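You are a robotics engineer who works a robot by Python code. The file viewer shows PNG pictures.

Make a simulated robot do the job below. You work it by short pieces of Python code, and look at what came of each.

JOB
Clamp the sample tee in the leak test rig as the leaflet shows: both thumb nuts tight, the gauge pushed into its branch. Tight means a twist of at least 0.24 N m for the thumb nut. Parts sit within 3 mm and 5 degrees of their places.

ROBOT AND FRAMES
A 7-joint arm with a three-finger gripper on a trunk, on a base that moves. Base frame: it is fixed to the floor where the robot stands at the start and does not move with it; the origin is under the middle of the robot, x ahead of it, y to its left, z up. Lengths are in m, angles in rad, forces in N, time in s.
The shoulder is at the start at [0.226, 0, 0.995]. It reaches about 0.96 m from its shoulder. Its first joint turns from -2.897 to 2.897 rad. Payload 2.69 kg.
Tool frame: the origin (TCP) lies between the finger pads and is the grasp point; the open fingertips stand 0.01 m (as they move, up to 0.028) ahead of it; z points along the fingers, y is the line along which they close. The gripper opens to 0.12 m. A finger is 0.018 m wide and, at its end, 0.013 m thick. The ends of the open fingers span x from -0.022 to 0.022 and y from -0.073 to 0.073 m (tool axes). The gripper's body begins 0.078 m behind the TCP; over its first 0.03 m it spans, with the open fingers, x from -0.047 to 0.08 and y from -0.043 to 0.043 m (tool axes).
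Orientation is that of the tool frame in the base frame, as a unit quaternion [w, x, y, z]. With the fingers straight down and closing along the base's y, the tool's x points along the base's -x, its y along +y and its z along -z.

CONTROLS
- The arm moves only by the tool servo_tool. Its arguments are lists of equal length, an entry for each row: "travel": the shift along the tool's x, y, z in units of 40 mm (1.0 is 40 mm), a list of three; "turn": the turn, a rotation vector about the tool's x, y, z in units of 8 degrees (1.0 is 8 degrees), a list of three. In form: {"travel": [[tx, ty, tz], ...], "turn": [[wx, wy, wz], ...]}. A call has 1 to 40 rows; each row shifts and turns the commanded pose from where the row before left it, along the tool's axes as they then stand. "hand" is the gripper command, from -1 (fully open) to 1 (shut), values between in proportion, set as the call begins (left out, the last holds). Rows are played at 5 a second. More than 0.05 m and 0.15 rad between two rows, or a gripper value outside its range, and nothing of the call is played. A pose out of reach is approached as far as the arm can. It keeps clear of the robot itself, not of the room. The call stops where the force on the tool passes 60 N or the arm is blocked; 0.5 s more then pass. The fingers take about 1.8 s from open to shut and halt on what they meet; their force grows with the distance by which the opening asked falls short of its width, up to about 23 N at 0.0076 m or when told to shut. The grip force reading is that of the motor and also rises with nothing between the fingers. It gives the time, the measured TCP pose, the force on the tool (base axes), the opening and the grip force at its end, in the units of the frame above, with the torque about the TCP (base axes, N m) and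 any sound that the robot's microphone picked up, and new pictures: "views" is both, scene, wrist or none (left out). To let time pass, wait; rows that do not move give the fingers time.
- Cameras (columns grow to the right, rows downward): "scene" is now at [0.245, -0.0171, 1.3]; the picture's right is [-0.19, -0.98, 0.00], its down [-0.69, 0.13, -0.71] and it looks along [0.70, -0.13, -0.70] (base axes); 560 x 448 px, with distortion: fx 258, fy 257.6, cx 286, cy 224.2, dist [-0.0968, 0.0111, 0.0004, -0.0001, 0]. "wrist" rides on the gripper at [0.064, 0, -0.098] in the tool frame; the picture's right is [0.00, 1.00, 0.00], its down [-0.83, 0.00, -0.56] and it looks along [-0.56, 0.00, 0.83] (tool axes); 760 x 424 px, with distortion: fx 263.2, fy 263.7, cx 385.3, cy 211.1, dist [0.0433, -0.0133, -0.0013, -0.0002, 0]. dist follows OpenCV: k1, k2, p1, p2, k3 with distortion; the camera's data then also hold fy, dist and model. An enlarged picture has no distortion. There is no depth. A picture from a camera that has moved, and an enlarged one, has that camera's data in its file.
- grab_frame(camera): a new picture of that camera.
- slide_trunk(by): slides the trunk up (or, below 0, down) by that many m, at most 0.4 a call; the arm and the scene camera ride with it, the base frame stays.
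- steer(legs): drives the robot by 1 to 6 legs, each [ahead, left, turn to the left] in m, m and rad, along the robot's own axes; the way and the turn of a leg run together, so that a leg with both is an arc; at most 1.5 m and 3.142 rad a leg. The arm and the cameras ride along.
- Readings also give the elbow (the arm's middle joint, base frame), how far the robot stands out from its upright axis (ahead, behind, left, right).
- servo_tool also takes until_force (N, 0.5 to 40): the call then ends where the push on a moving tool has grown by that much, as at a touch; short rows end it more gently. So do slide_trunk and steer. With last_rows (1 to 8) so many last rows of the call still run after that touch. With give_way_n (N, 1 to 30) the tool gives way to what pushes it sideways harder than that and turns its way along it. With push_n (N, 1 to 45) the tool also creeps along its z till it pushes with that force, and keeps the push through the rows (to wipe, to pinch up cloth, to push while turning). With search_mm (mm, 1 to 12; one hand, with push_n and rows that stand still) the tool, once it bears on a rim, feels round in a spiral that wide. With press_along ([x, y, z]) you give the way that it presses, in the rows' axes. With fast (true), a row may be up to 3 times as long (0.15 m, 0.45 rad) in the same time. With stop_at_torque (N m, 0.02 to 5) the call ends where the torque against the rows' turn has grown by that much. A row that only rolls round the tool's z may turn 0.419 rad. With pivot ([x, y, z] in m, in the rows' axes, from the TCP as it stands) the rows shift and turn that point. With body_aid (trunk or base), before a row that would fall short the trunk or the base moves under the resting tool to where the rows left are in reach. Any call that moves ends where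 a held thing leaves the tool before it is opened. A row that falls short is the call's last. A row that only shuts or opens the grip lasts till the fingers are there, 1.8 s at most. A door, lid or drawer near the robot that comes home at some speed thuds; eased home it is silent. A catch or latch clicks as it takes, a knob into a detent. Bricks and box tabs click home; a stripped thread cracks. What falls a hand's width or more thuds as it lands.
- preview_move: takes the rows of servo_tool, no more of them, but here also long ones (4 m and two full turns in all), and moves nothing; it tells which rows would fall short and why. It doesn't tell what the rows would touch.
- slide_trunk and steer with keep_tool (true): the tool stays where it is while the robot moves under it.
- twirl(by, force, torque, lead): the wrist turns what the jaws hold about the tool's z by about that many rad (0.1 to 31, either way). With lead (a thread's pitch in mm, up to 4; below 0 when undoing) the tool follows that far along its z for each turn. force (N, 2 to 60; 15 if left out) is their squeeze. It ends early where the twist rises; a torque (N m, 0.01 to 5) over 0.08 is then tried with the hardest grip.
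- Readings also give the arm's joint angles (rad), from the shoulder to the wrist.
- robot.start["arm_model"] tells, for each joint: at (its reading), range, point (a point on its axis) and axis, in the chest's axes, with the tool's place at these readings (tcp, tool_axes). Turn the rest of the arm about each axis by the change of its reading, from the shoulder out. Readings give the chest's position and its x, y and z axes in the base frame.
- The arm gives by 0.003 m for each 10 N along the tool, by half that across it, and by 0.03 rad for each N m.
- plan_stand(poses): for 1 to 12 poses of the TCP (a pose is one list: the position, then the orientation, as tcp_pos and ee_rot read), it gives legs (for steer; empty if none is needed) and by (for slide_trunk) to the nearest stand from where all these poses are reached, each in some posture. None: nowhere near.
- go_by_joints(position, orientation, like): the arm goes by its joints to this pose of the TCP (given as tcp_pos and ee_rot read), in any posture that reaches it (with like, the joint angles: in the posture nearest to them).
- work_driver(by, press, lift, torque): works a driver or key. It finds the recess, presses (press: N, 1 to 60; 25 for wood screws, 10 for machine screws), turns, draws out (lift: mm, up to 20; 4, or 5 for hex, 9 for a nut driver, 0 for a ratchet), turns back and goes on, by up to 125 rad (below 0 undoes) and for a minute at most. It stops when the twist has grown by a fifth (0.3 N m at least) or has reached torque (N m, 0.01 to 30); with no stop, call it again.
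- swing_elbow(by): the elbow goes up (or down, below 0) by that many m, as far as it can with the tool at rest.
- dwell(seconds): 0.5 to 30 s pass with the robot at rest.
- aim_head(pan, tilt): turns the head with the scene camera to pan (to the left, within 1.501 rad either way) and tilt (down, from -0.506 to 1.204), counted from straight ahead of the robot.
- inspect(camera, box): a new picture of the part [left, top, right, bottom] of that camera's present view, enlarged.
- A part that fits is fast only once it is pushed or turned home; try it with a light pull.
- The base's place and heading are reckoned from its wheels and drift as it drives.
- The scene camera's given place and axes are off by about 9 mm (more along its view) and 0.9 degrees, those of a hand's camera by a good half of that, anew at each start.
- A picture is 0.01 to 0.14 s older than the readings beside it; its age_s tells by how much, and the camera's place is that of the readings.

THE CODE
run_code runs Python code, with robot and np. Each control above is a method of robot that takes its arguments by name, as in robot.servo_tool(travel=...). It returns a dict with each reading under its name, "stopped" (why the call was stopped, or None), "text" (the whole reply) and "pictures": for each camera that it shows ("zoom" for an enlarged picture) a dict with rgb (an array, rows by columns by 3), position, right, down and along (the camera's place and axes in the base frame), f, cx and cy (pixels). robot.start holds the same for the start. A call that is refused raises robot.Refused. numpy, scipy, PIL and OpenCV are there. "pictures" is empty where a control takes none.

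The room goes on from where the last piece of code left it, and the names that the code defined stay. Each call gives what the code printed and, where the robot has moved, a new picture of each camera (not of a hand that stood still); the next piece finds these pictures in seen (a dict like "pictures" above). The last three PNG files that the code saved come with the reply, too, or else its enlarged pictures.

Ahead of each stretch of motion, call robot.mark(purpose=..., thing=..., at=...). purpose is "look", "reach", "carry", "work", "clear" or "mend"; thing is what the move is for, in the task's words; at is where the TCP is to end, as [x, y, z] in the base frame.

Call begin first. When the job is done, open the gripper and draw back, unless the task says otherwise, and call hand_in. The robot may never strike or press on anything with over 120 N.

Request:
begin()

```text
The code runs in /workdir/runs/start0.
t: 0.0
tcp_pos: [0.5235, 0.3115, 0.9999]
ee_rot: [0.0, 0.0, 1.0, 0.0]
ft_force: [0.2, -0.1, -0.2]
ft_torque: [0.0, -0.02, 0.01]
finger_gap: 0.12
gripper_force: 0.1
joint angles: [-1.812, 1.918, 1.185, 1.836, -2.021, -1.826, -0.154]
elbow: [0.1777, 0.3341, 1.1283]
trunk travel left (down, up): [-0.572, 0.042]
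robot x, y, heading: [-0.0013, 0.0021, 0.0]
stands out: [0.571, 0.306, 0.403, 0.306]
chest position: [0.1272, -0.0001, 0.9938]
chest axes: [[1.0, 0.0, 0.0], [0.0, 1.0, 0.0], [0.0, 0.0, 1.0]]
head pan, tilt: [-0.19, 0.78]
at 0 s; pictures: scene, wrist
```

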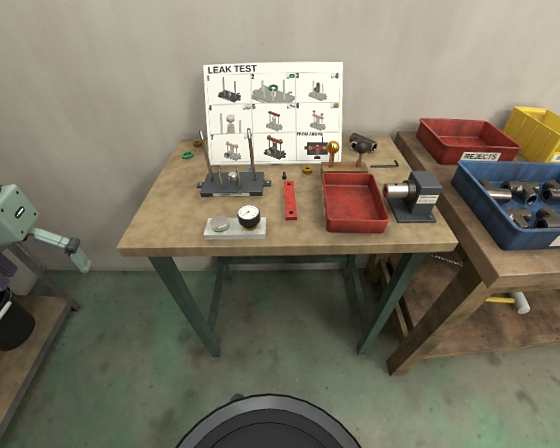

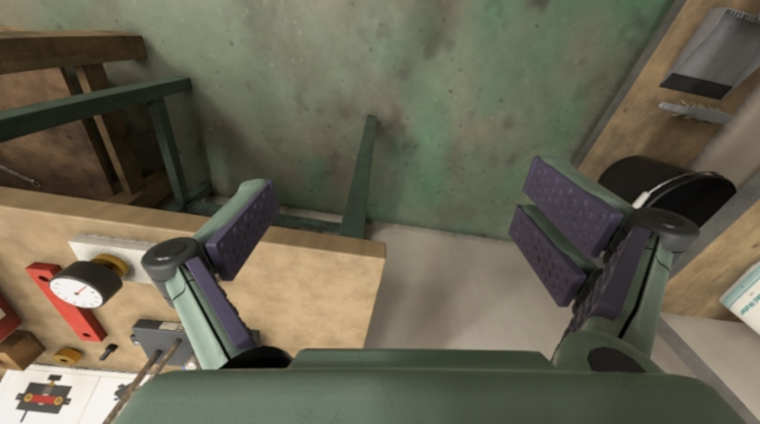

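```python
from PIL import Image
import cv2, json
print({k:v for k,v in robot.start.items() if k not in('pictures',)})
def save(pic,name):
    Image.fromarray(np.asarray(pic['rgb']).astype(np.uint8)).save(name)
r=robot.inspect(camera='scene',box=[198,56,350,170])
print(r['text']); print({k:v for k,v in r['pictures']['zoom'].items() if k!='rgb'}, r['pictures']['zoom']['rgb'].shape)
save(r['pictures']['zoom'],'leaflet.png')
r=robot.inspect(camera='scene',box=[170,120,310,245])
save(r['pictures']['zoom'],'left.png')
r=robot.inspect(camera='scene',box=[270,120,410,235])
save(r['pictures']['zoom'],'right.png')
```

```text
{'stopped': None, 'text': 't: 0.0\ntcp_pos: [0.5235, 0.3115, 0.9999]\nee_rot: [0.0, 0.0, 1.0, 0.0]\nft_force: [0.2, -0.1, -0.2]\nft_torque: [0.0, -0.02, 0.01]\nfinger_gap: 0.12\ngripper_force: 0.1\njoint angles: [-1.812, 1.918, 1.185, 1.836, -2.021, -1.826, -0.154]\nelbow: [0.1777, 0.3341, 1.1283]\ntrunk travel left (down, up): [-0.572, 0.042]\nrobot x, y, heading: [-0.0013, 0.0021, 0.0]\nstands out: [0.571, 0.306, 0.403, 0.306]\nchest position: [0.1272, -0.0001, 0.9938]\nchest axes: [[1.0, 0.0, 0.0], [0.0, 1.0, 0.0], [0.0, 0.0, 1.0]]\nhead pan, tilt: [-0.19, 0.78]', 't': 0.0, 'tcp_pos': [0.5235, 0.3115, 0.9999], 'ee_rot': [0.0, 0.0, 1.0, 0.0], 'ft_force': [0.2, -0.1, -0.2], 'ft_torque': [0.0, -0.02, 0.01], 'finger_gap': 0.12, 'gripper_force': 0.1, 'joint angles': [-1.812, 1.918, 1.185, 1.836, -2.021, -1.826, -0.154], 'elbow': [0.1777, 0.3341, 1.1283], 'trunk travel left (down, up)': [-0.572, 0.042], 'robot x, y, heading': [-0.0013, 0.0021, 0.0], 'stands out': [0.571, 0.306, 0.403, 0.306], 'chest position': [0.1272, -0.0001, 0.9938], 'chest axes': [[1.0, 0.0, 0.0], [0.0, 1.0, 0.0], [0.0, 0.0, 1.0]], 'head pan, tilt': [-0.19, 0.78], 'arm_model': {'at': [-1.81078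, 1.91794, 1.18473, 1.83626, -2.02092, -1.82561, -0.15289], 'range': [[-2.86234, 2.86234], [-1.15192, 2.16421], [-2.56563, 2.56563], [0.03491, 2.56563], [-2.86234, 2.86234], [-2.00713, 2.00713], [-3.00197, 3.00197]], 'point': [[0.1, 0.0, 0.1], [0.1, 0.0, 0.0], [0.0759, 0.0986, 0.0367], [0.0523, 0.3322, 0.135], [0.1635, 0.3472, 0.1789], [0.3976, 0.3112, 0.2407], [0.3977, 0.3112, 0.1707]], 'axis': [[0.0, 0.0, -1.0], [0.9713, 0.2378, 0.0], [-0.2236, 0.9134, 0.3402], [0.2908, 0.3956, -0.8711], [0.9564, -0.1471, 0.2524], [-0.152, -0.9884, -0.0002], [0.0004, 0.0001, -1.0]], 'slides': [False, False, False, False, False, False, False], 'tcp': [0.3977, 0.3112, 0.0053], 'tool_axes': [[-1.0, -0.0003, -0.0004], [-0.0003, 1.0, 0.0001], [0.0004, 0.0001, -1.0]]}}
3.49 times; it has an f, cx and cy of its own
{'position': array([ 0.245 , -0.0171,  1.3   ]), 'right': array([-0.1883, -0.9821,  0.    ]), 'down': array([-0.691 ,  0.1325, -0.7106]), 'along': array([ 0.6979, -0.1338, -0.7035]), 'f': 900.5, 'cx': 324.8, 'cy': 629.0, 'age_s': 0.049} (445, 560, 3)
at 0 s; pictures: leaflet.png, left.png, right.png
```

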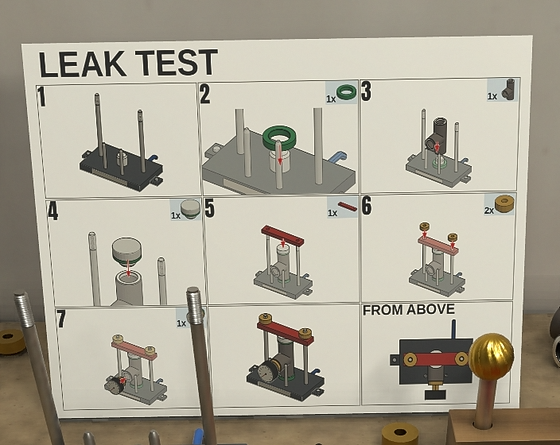

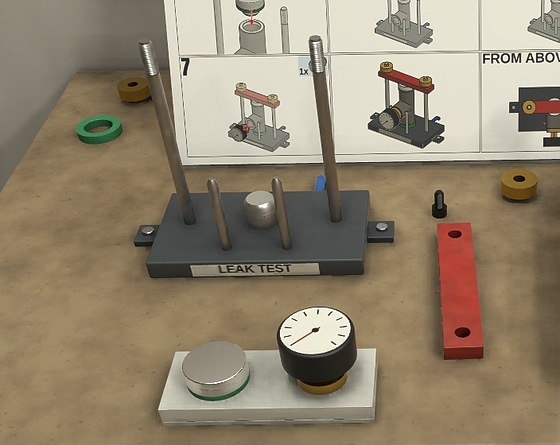

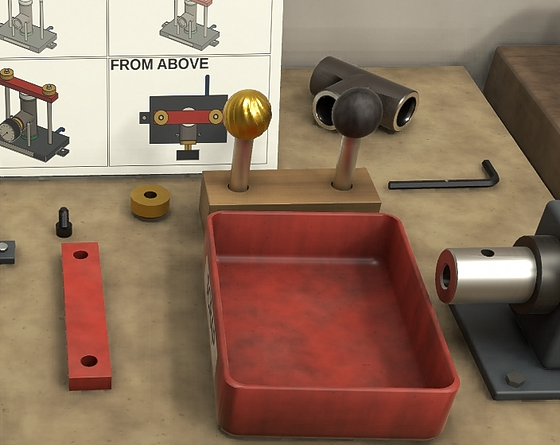

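```python
def zoom(cam,box,name=None,scale=1):
    r=robot.inspect(camera=cam,box=box)
    p=r['pictures']['zoom']
    if name:
        im=Image.fromarray(np.asarray(p['rgb']).astype(np.uint8))
        if scale!=1: im=im.resize((int(im.width*scale),int(im.height*scale)),Image.LANCZOS)
        im.save(name)
    return p
zoom('scene',[203,70,298,136],'l1.png',2)
zoom('scene',[250,70,345,136],'l2.png',2)
zoom('scene',[203,120,345,170],'l3.png',2)
```

```text
at 0 s; pictures: l1.png, l2.png, l3.png
```

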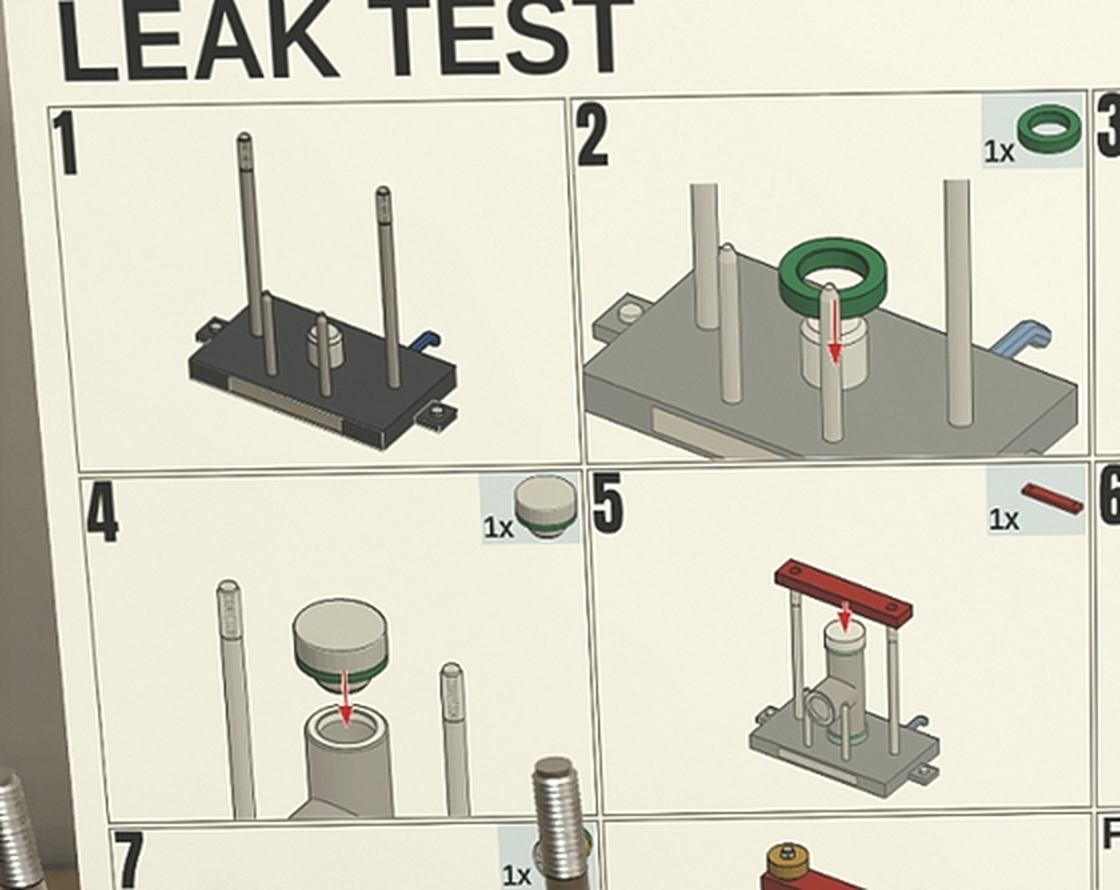

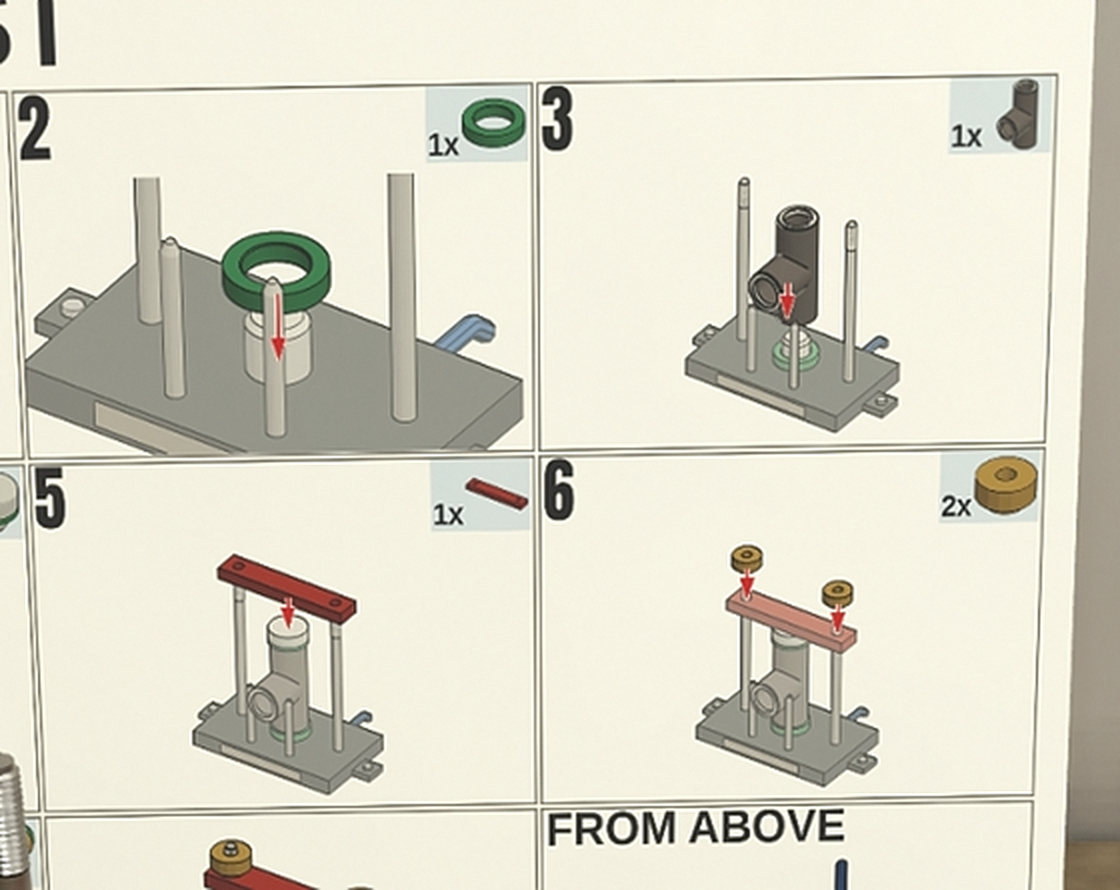

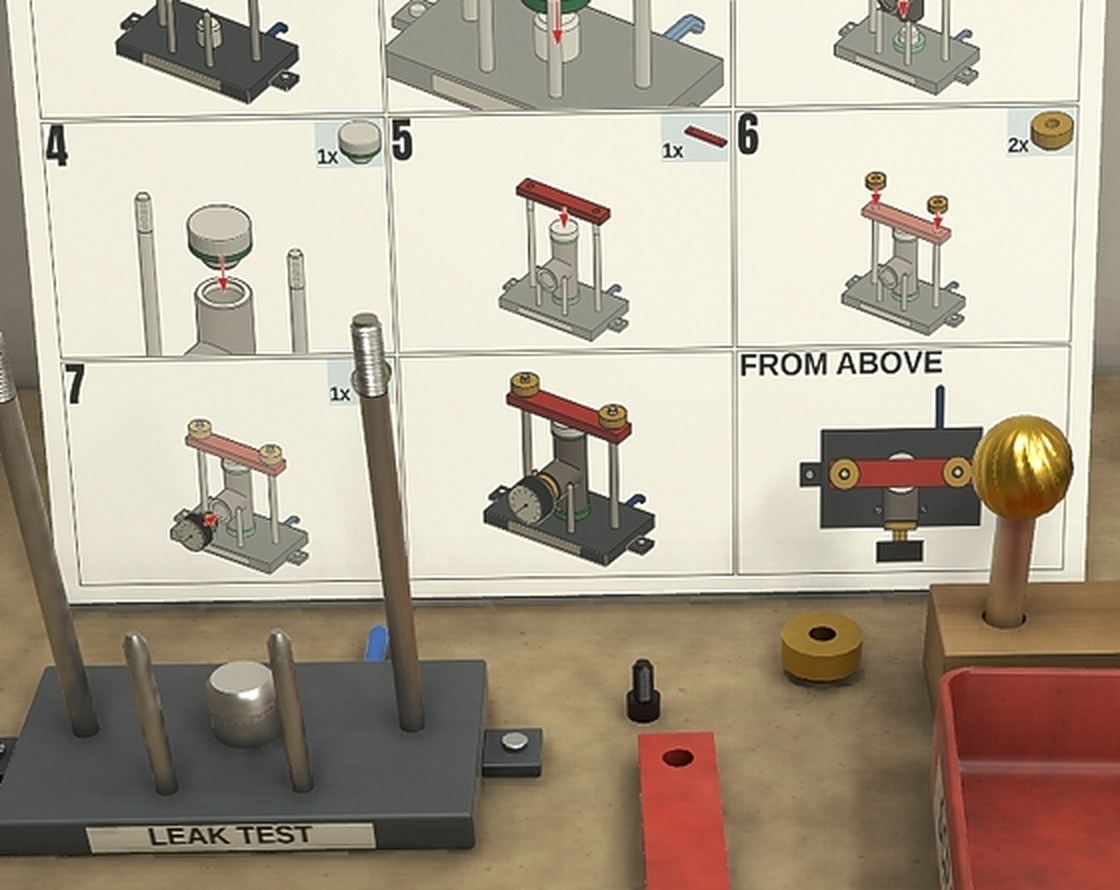

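```python
print({k:v for k,v in robot.start['pictures']['scene'].items() if k!='rgb'})
print({k:v for k,v in robot.start['pictures']['wrist'].items() if k!='rgb'})
S={}
S['tee']=zoom('scene',[325,115,405,179],'a.png',2)
S['ring']=zoom('scene',[165,120,245,184],'b.png',2)
S['gauge']=zoom('scene',[195,185,275,249],'c.png',2)
for k in S: print(k,{a:v for a,v in S[k].items() if a in('f','cx','cy')},S[k]['rgb'].shape)
```

```text
{'position': array([ 0.245 , -0.0171,  1.3   ]), 'right': array([-0.1883, -0.9821,  0.    ]), 'down': array([-0.691 ,  0.1325, -0.7106]), 'along': array([ 0.6979, -0.1338, -0.7035]), 'f': 258.0, 'cx': 286.0, 'cy': 224.2, 'fy': 257.6, 'dist': array([-0.0968,  0.0111,  0.0004, -0.0001,  0.    ]), 'model': 'radial', 'age_s': 0.049}
{'position': array([0.4594, 0.3097, 1.0975]), 'right': array([-3.e-03,  1.e+00, -4.e-04]), 'down': array([0.8311, 0.0027, 0.556 ]), 'along': array([ 0.556 ,  0.0013, -0.8311]), 'f': 263.2, 'cx': 385.3, 'cy': 211.1, 'fy': 263.7, 'dist': array([ 0.0433, -0.0133, -0.0013, -0.0002,  0.    ]), 'model': 'radial', 'age_s': 0.032}
tee {'f': 1680.6, 'cx': -251.5, 'cy': 741.9} (445, 560, 3)
ring {'f': 1688.1, 'cx': 826.3, 'cy': 710.1} (445, 560, 3)
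gauge {'f': 1766.9, 'cx': 633.9, 'cy': 272.8} (445, 560, 3)
at 0 s; pictures: a.png, b.png, c.png
```

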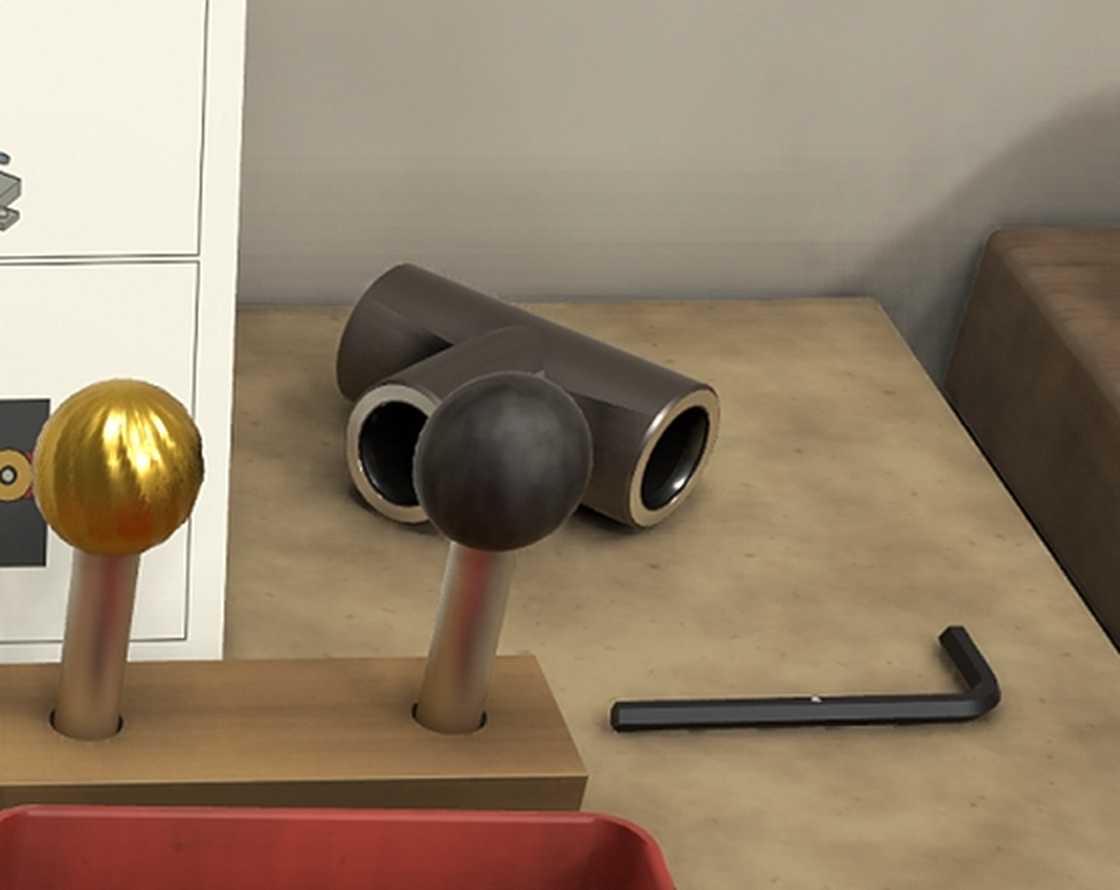

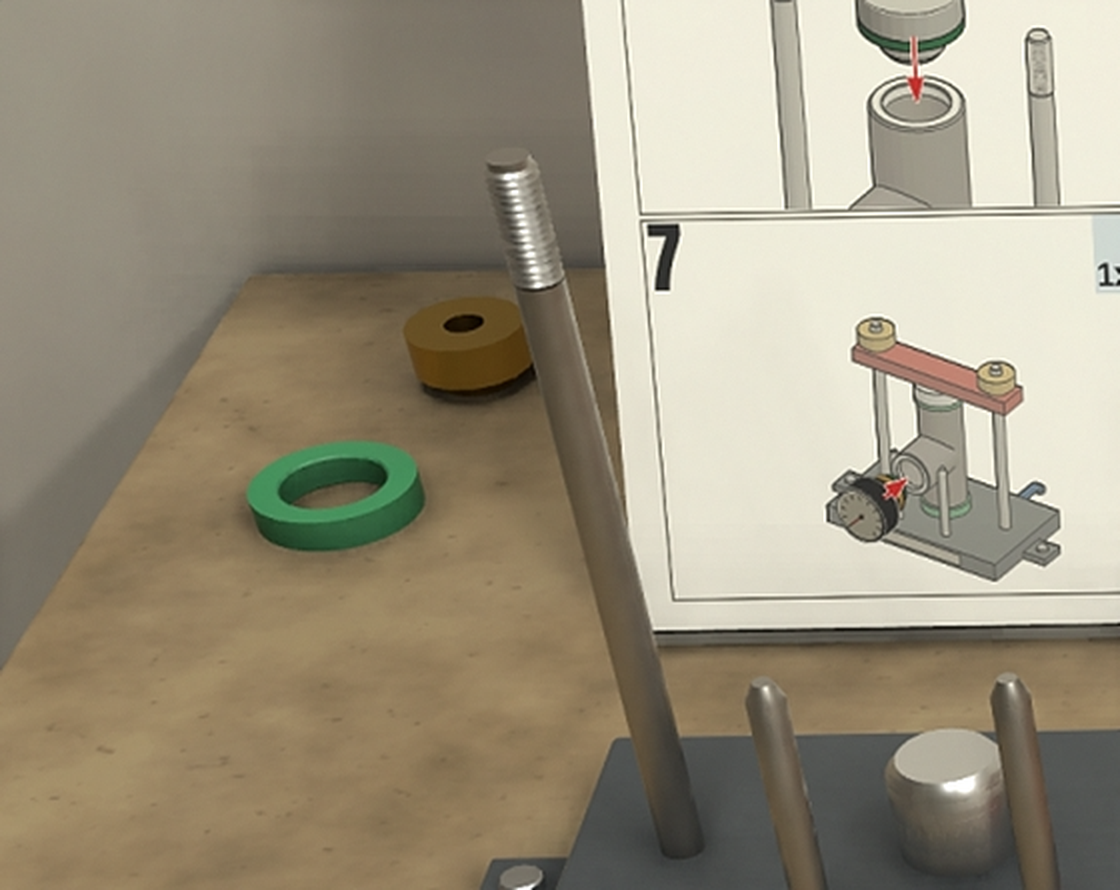

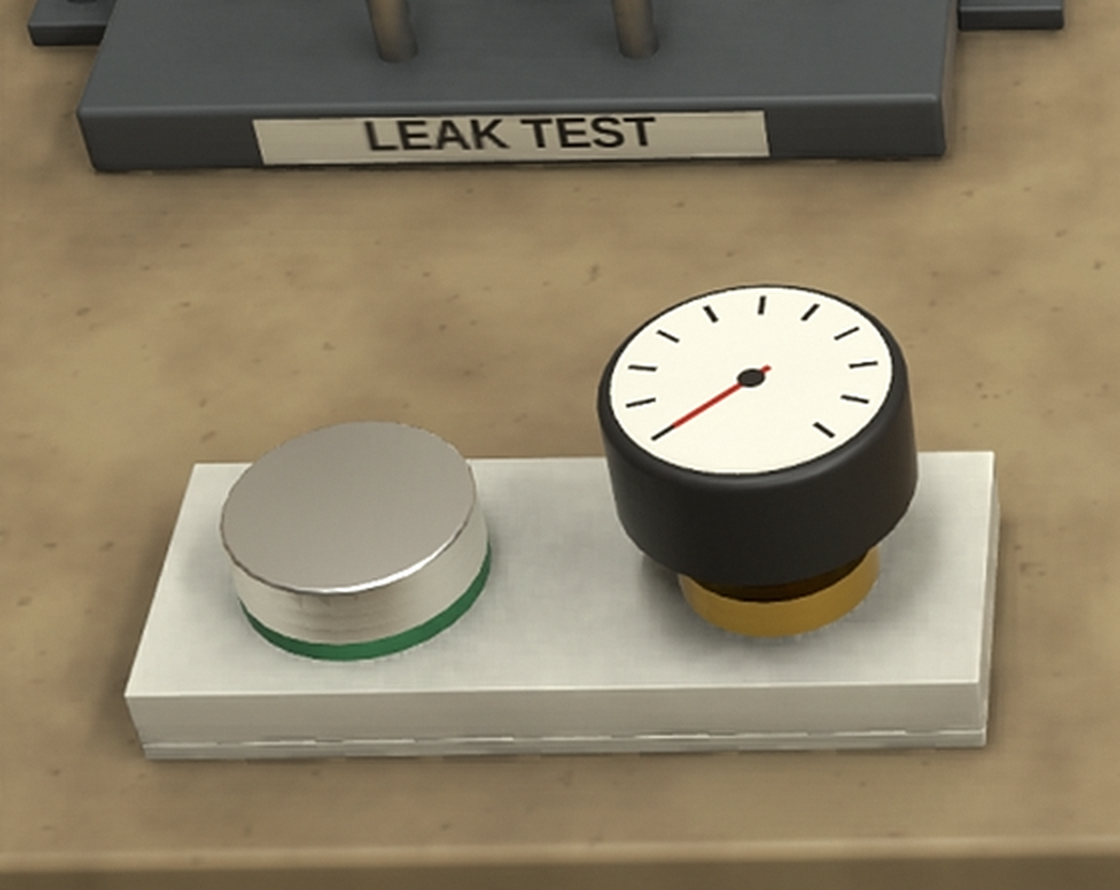

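```python
W={}
W['a']=zoom('wrist',[0,220,220,400],'a.png',2)
W['b']=zoom('wrist',[280,180,440,320],'b.png',2)
S['all']=zoom('scene',[105,150,325,270],'c.png',2)
for k in W: print(k,{a:v for a,v in W[k].items() if a in('f','cx','cy')},W[k]['rgb'].shape)
print(S['all']['rgb'].shape)
```

```text
a {'f': 629.3, 'cx': 909.8, 'cy': -21.3} (422, 760, 3)
b {'f': 797.5, 'cx': 455.6, 'cy': 93.9} (422, 760, 3)
(445, 560, 3)
at 0 s; pictures: a.png, b.png, c.png
```

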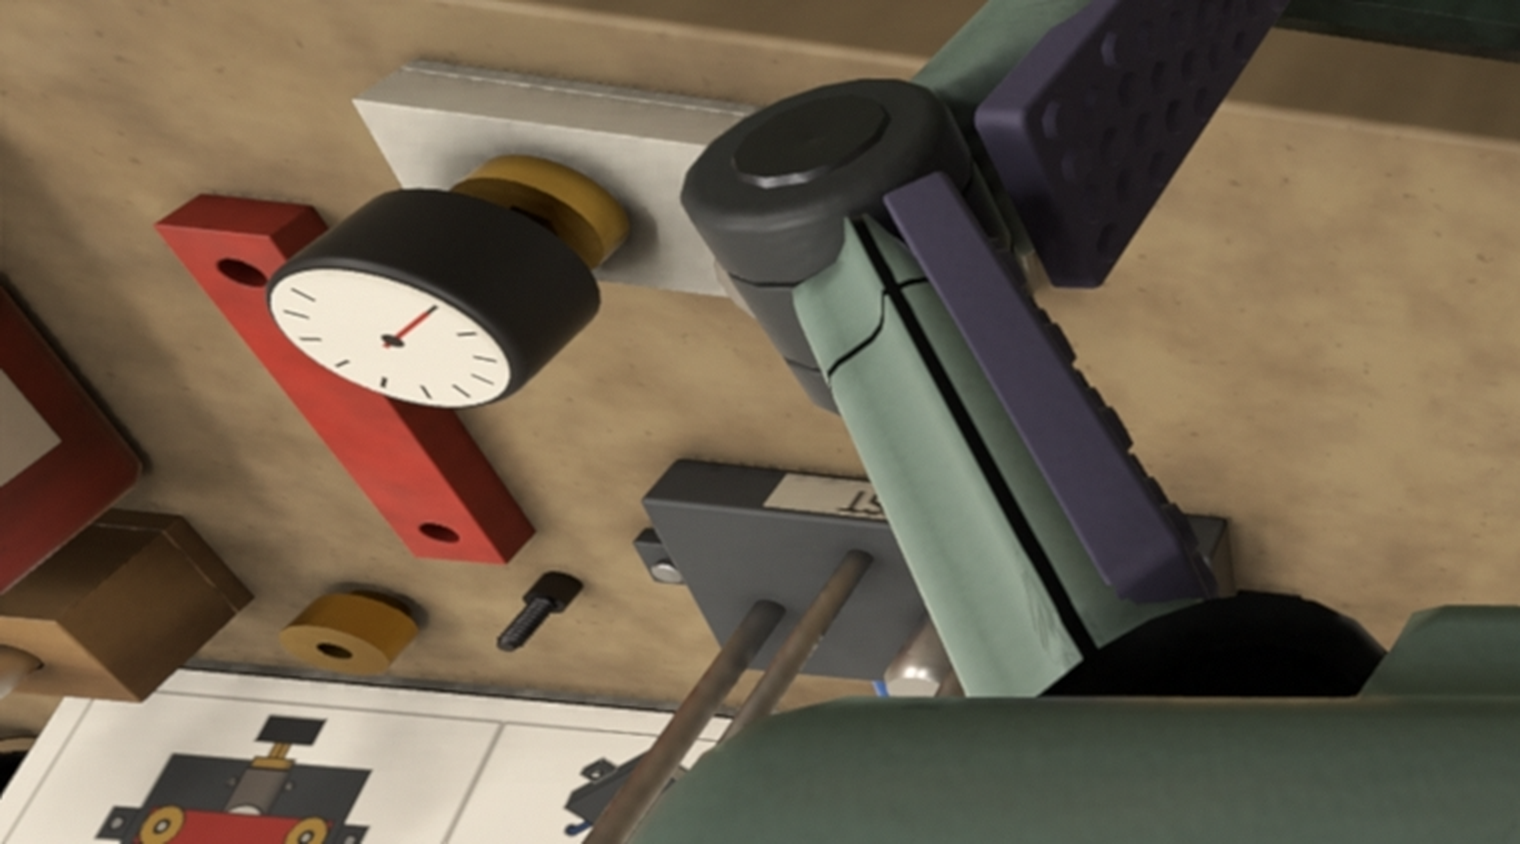

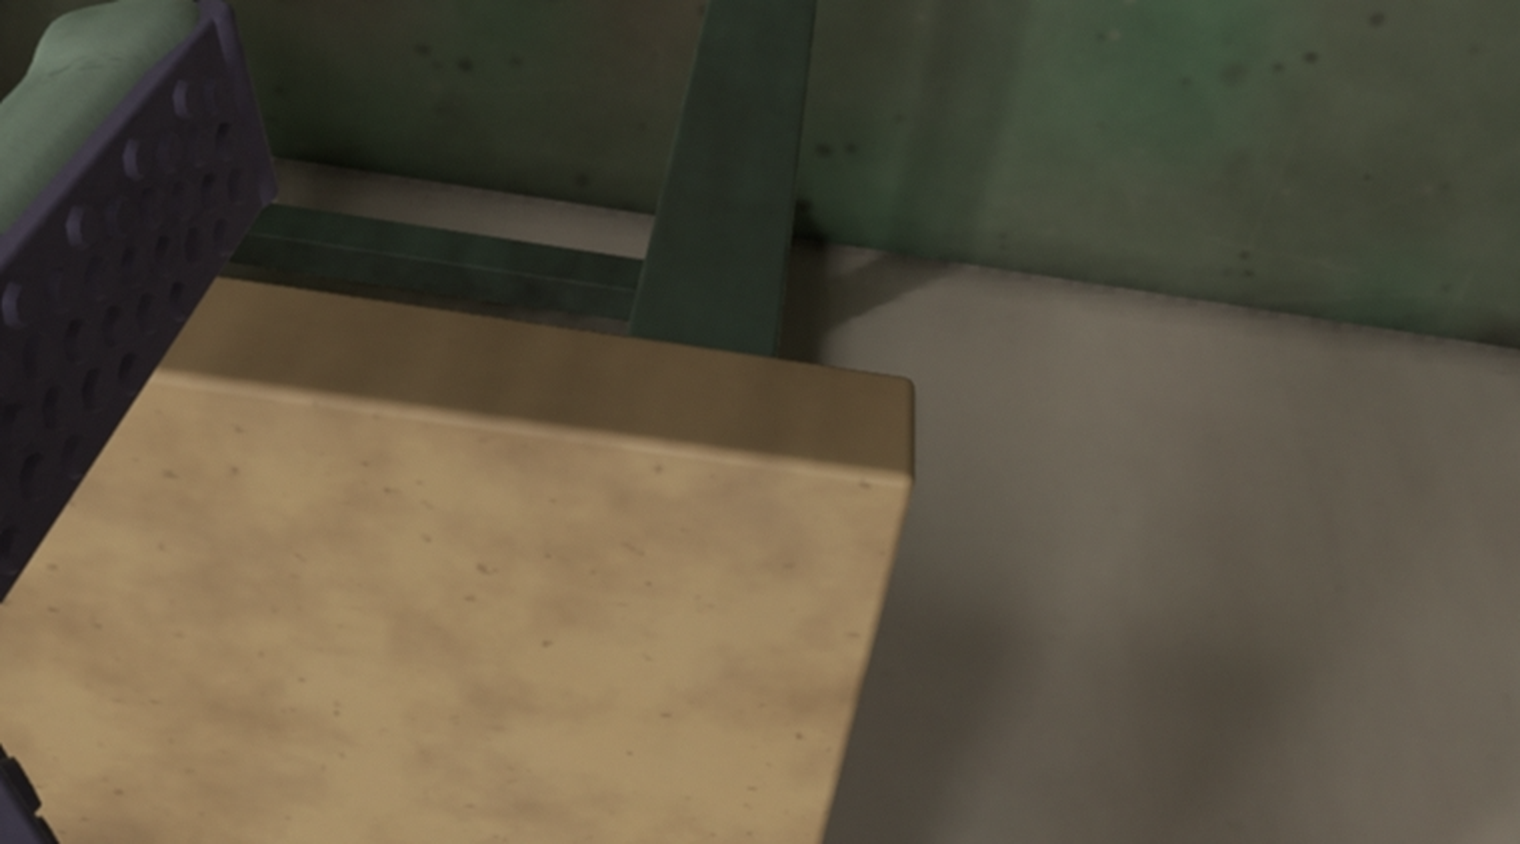

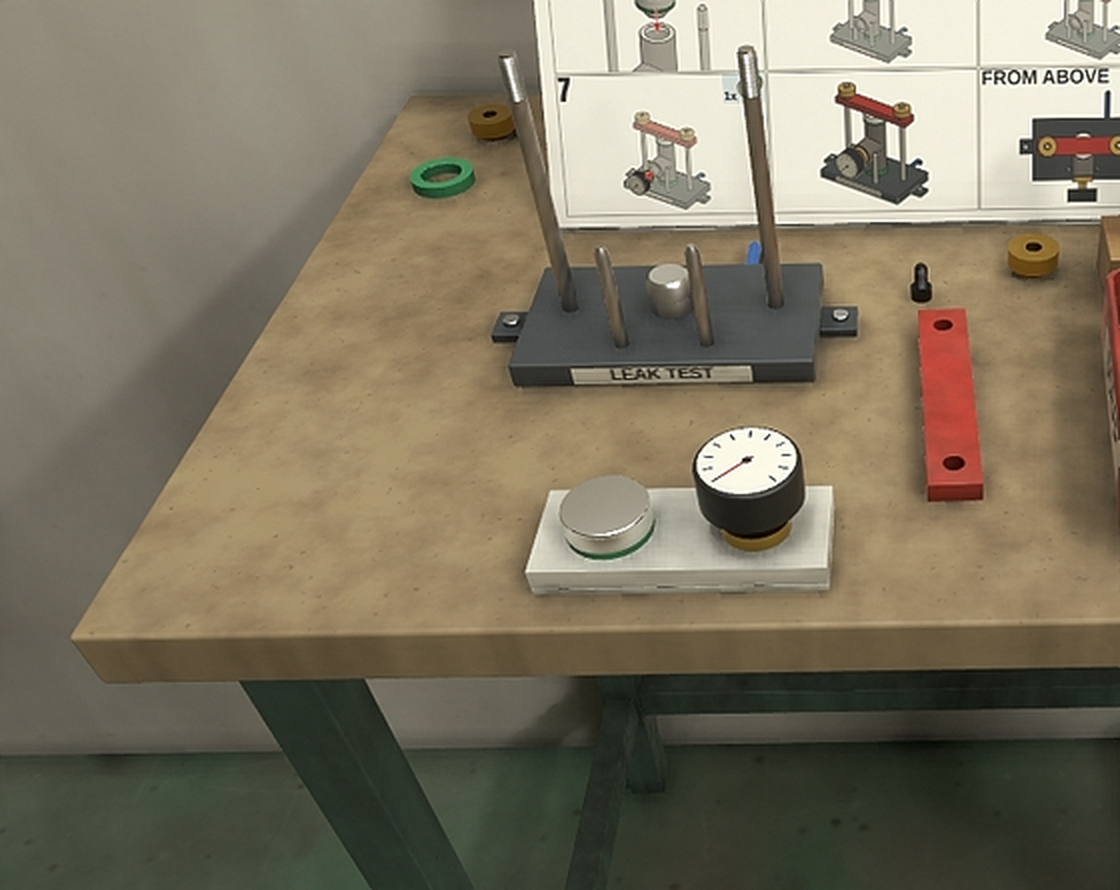

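```python
def ray(p,u,v,s=1):
    # u,v in picture scaled by s
    if s!=1:
        u=(u+0.5)/s-0.5; v=(v+0.5)/s-0.5
    f=p['f']; fy=p.get('fy',f)
    if 'dist' in p and p['dist'] is not None:
        K=np.array([[f,0,p['cx']],[0,fy,p['cy']],[0,0,1]])
        x,y=cv2.undistortPointsIter(np.array([[[u,v]]],float),K,np.array(p['dist'],float),None,None,(3,100,1e-9))[0,0]
    else:
        x=(u-p['cx'])/f; y=(v-p['cy'])/fy
    d=np.array(p['right'])*x+np.array(p['down'])*y+np.array(p['along'])
    return np.array(p['position'],float),d/np.linalg.norm(d)
def tri(*rays):
    A=np.zeros((3,3));b=np.zeros(3)
    for o,d in rays:
        M=np.eye(3)-np.outer(d,d);A+=M;b+=M@o
    x=np.linalg.solve(A,b)
    return x,[float(np.linalg.norm(np.cross(x-o,d))) for o,d in rays]
def onz(r,z):
    o,d=r; return o+d*(z-o[2])/d[2]
def proj(p,X,s=1):
    X=np.atleast_2d(X)-np.array(p['position'])
    c=np.stack([X@p['right'],X@p['down'],X@p['along']],1)
    f=p['f']; fy=p.get('fy',f)
    K=np.array([[f,0,p['cx']],[0,fy,p['cy']],[0,0,1]])
    uv=cv2.projectPoints(c,np.zeros(3),np.zeros(3),K,np.array(p.get('dist',np.zeros(5)),float))[0][:,0]
    return (uv+0.5)*s-0.5
np.set_printoptions(precision=4,suppress=True,linewidth=150)
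prs={'corner':((72,637),'b',(911,482)),'gaugec':((747,460),'a',(392,341)),'holder':((831,567),'a',(355,100)),'barh1':((954,463),'a',(241,272)),'barh2':((943,325),'a',(439,533)),'nut':((1033,247),'a',(334,651)),'rigFR':((816,360),'a',(643,501)),'studR':((775,303),'a',(766,612)),'bolt':((841,314),'a',(665,572))}
for k,(a,w,b) in prs.items():
    print(k,*tri(ray(S['all'],*a,2),ray(W[w],*b,2)))
```

```text
corner [0.6985 0.3102 0.8468] [0.003454418552738161, 0.0034544185527383337]
gaugec [ 0.6917 -0.015   0.9072] [0.0009685453198550844, 0.0009685453198550803]
holder [ 0.6597 -0.0481  0.8604] [0.0010451849100861245, 0.001045184910086087]
barh1 [ 0.7232 -0.1219  0.8587] [0.0006729951235935306, 0.0006729951235937988]
barh2 [ 0.8442 -0.1399  0.8598] [0.0012261401796135635, 0.0012261401796136919]
nut [ 0.9086 -0.2112  0.8648] [0.0010254142989969954, 0.0010254142989969078]
rigFR [ 0.8229 -0.0611  0.8615] [0.0015972770562853828, 0.001597277056285382]
studR [ 0.8766 -0.0432  0.867 ] [0.002025250411738764, 0.002025250411738593]
bolt [ 0.8712 -0.0821  0.8569] [0.001455633400019171, 0.0014556334000189982]
at 0 s; pictures: none, as the robot has not moved
```

```python
ZT=0.847
sc0=robot.start['pictures']['scene']
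def P(p,u,v,z,s=2): return onz(ray(p,u,v,s),z)
print('ring top',P(S['ring'],334,481,ZT+.008), np.linalg.norm(P(S['ring'],248,492,ZT+.008)-P(S['ring'],419,470,ZT+.008)))
print('nutL top',P(S['ring'],463,323,ZT+.017))
print('table BL',P(S['ring'],250,275,ZT),'FL',P(S['all'],72,637,ZT),'F2',P(S['all'],1100,621,ZT),'BR',P(S['tee'],875,298,ZT), 'FR',P(sc0,458,244,ZT,1))
print('leaf BL',P(S['ring'],654,634,ZT),'leaf B2',P(S['all'],1098,222,ZT))
print('studL',P(S['all'],570,307,ZT+.016),'studR',P(S['all'],775,303,ZT+.016))
print('pinL',P(S['all'],620,343,ZT+.016),'pinR',P(S['all'],706,342,ZT+.016))
print('rig corners',P(S['all'],510,366,ZT+.016),P(S['all'],816,360,ZT+.016),P(S['all'],822,264,ZT+.016),P(S['all'],546,268,ZT+.016))
print('tee end R',P(S['tee'],675,457,ZT+.02),'branch',P(S['tee'],405,453,ZT+.02),'far',P(S['tee'],385,332,ZT+.02))
print('ball holes',P(S['tee'],87,722,ZT+.04),P(S['tee'],450,715,ZT+.04))
print('plug',P(S['gauge'],348,505,ZT+.03))
# heights
def height(p,u,v,xy,s=2):
    o,d=ray(p,u,v,s); t=np.dot(np.array(xy[:2])-o[:2],d[:2])/np.dot(d[:2],d[:2]); return o+t*d
print('studL top',height(S['all'],507,55,P(S['all'],570,307,ZT+.016)),'studR top',height(S['all'],746,49,P(S['all'],775,303,ZT+.016)))
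print('pin top',height(S['all'],602,248,P(S['all'],620,343,ZT+.016)))
print('ball',height(S['tee'],503,461,P(S['tee'],450,715,ZT+.04)),height(S['tee'],119,466,P(S['tee'],87,722,ZT+.04)))
for z in (1.05,1.08,1.1,1.12,1.15):
    print(z,'leaf top',P(sc0,203,65,z,1),P(sc0,343,62,z,1))
print('leaf bottom',P(sc0,212,166,ZT,1),P(sc0,341,164,ZT,1))
```

```text
ring top [1.0931 0.1704 0.855 ] 0.04294267424606985
nutL top [1.1576 0.1391 0.864 ]
table BL [1.2352 0.2076 0.847 ] FL [0.6935 0.3084 0.847 ] F2 [ 0.6118 -0.1702  0.847 ] BR [ 1.1102 -0.6005  0.847 ] FR [ 0.5493 -0.4989  0.847 ]
leaf BL [1.0152 0.089  0.847 ] leaf B2 [ 0.9556 -0.27    0.847 ]
studL [0.898  0.0778 0.863 ] studR [ 0.8789 -0.0437  0.863 ]
pinL [0.8558 0.0489 0.863 ] pinR [ 0.8474 -0.0003  0.863 ]
rig corners [0.8456 0.1106 0.863 ] [ 0.8184 -0.061   0.863 ] [ 0.9155 -0.0769  0.863 ] [0.9435 0.0931 0.863 ]
tee end R [ 0.9957 -0.4786  0.867 ] branch [ 1.0112 -0.4092  0.867 ] far [ 1.0783 -0.43    0.867 ]
ball holes [ 0.8707 -0.273   0.887 ] [ 0.8579 -0.3549  0.887 ]
plug [0.7043 0.0562 0.877 ]
studL top [0.8978 0.0786 1.0189] studR top [ 0.8789 -0.0424  1.0202]
pin top [0.856  0.0476 0.9266]
ball [ 0.8584 -0.354   0.9492] [ 0.871  -0.2722  0.9497]
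1.05 leaf top [1.4989 0.0992 1.05  ] [ 1.4274 -0.4948  1.05  ]
1.08 leaf top [1.3485 0.0852 1.08  ] [ 1.2855 -0.4375  1.08  ]
1.1 leaf top [1.2481 0.0759 1.1   ] [ 1.1909 -0.3993  1.1   ]
1.12 leaf top [1.1478 0.0666 1.12  ] [ 1.0964 -0.3611  1.12  ]
1.15 leaf top [0.9974 0.0527 1.15  ] [ 0.9545 -0.3037  1.15  ]
leaf bottom [1.008  0.0845 0.847 ] [ 0.9388 -0.3355  0.847 ]
at 0 s; pictures: none, as the robot has not moved
```

```python
S['grip']=zoom('scene',[0,175,130,290],'a.png',2)
S['right']=zoom('scene',[330,95,560,280],'b.png',2)
S['rig']=zoom('scene',[185,122,280,202],'c.png',2)
```

```text
at 0 s; pictures: a.png, b.png, c.png
```

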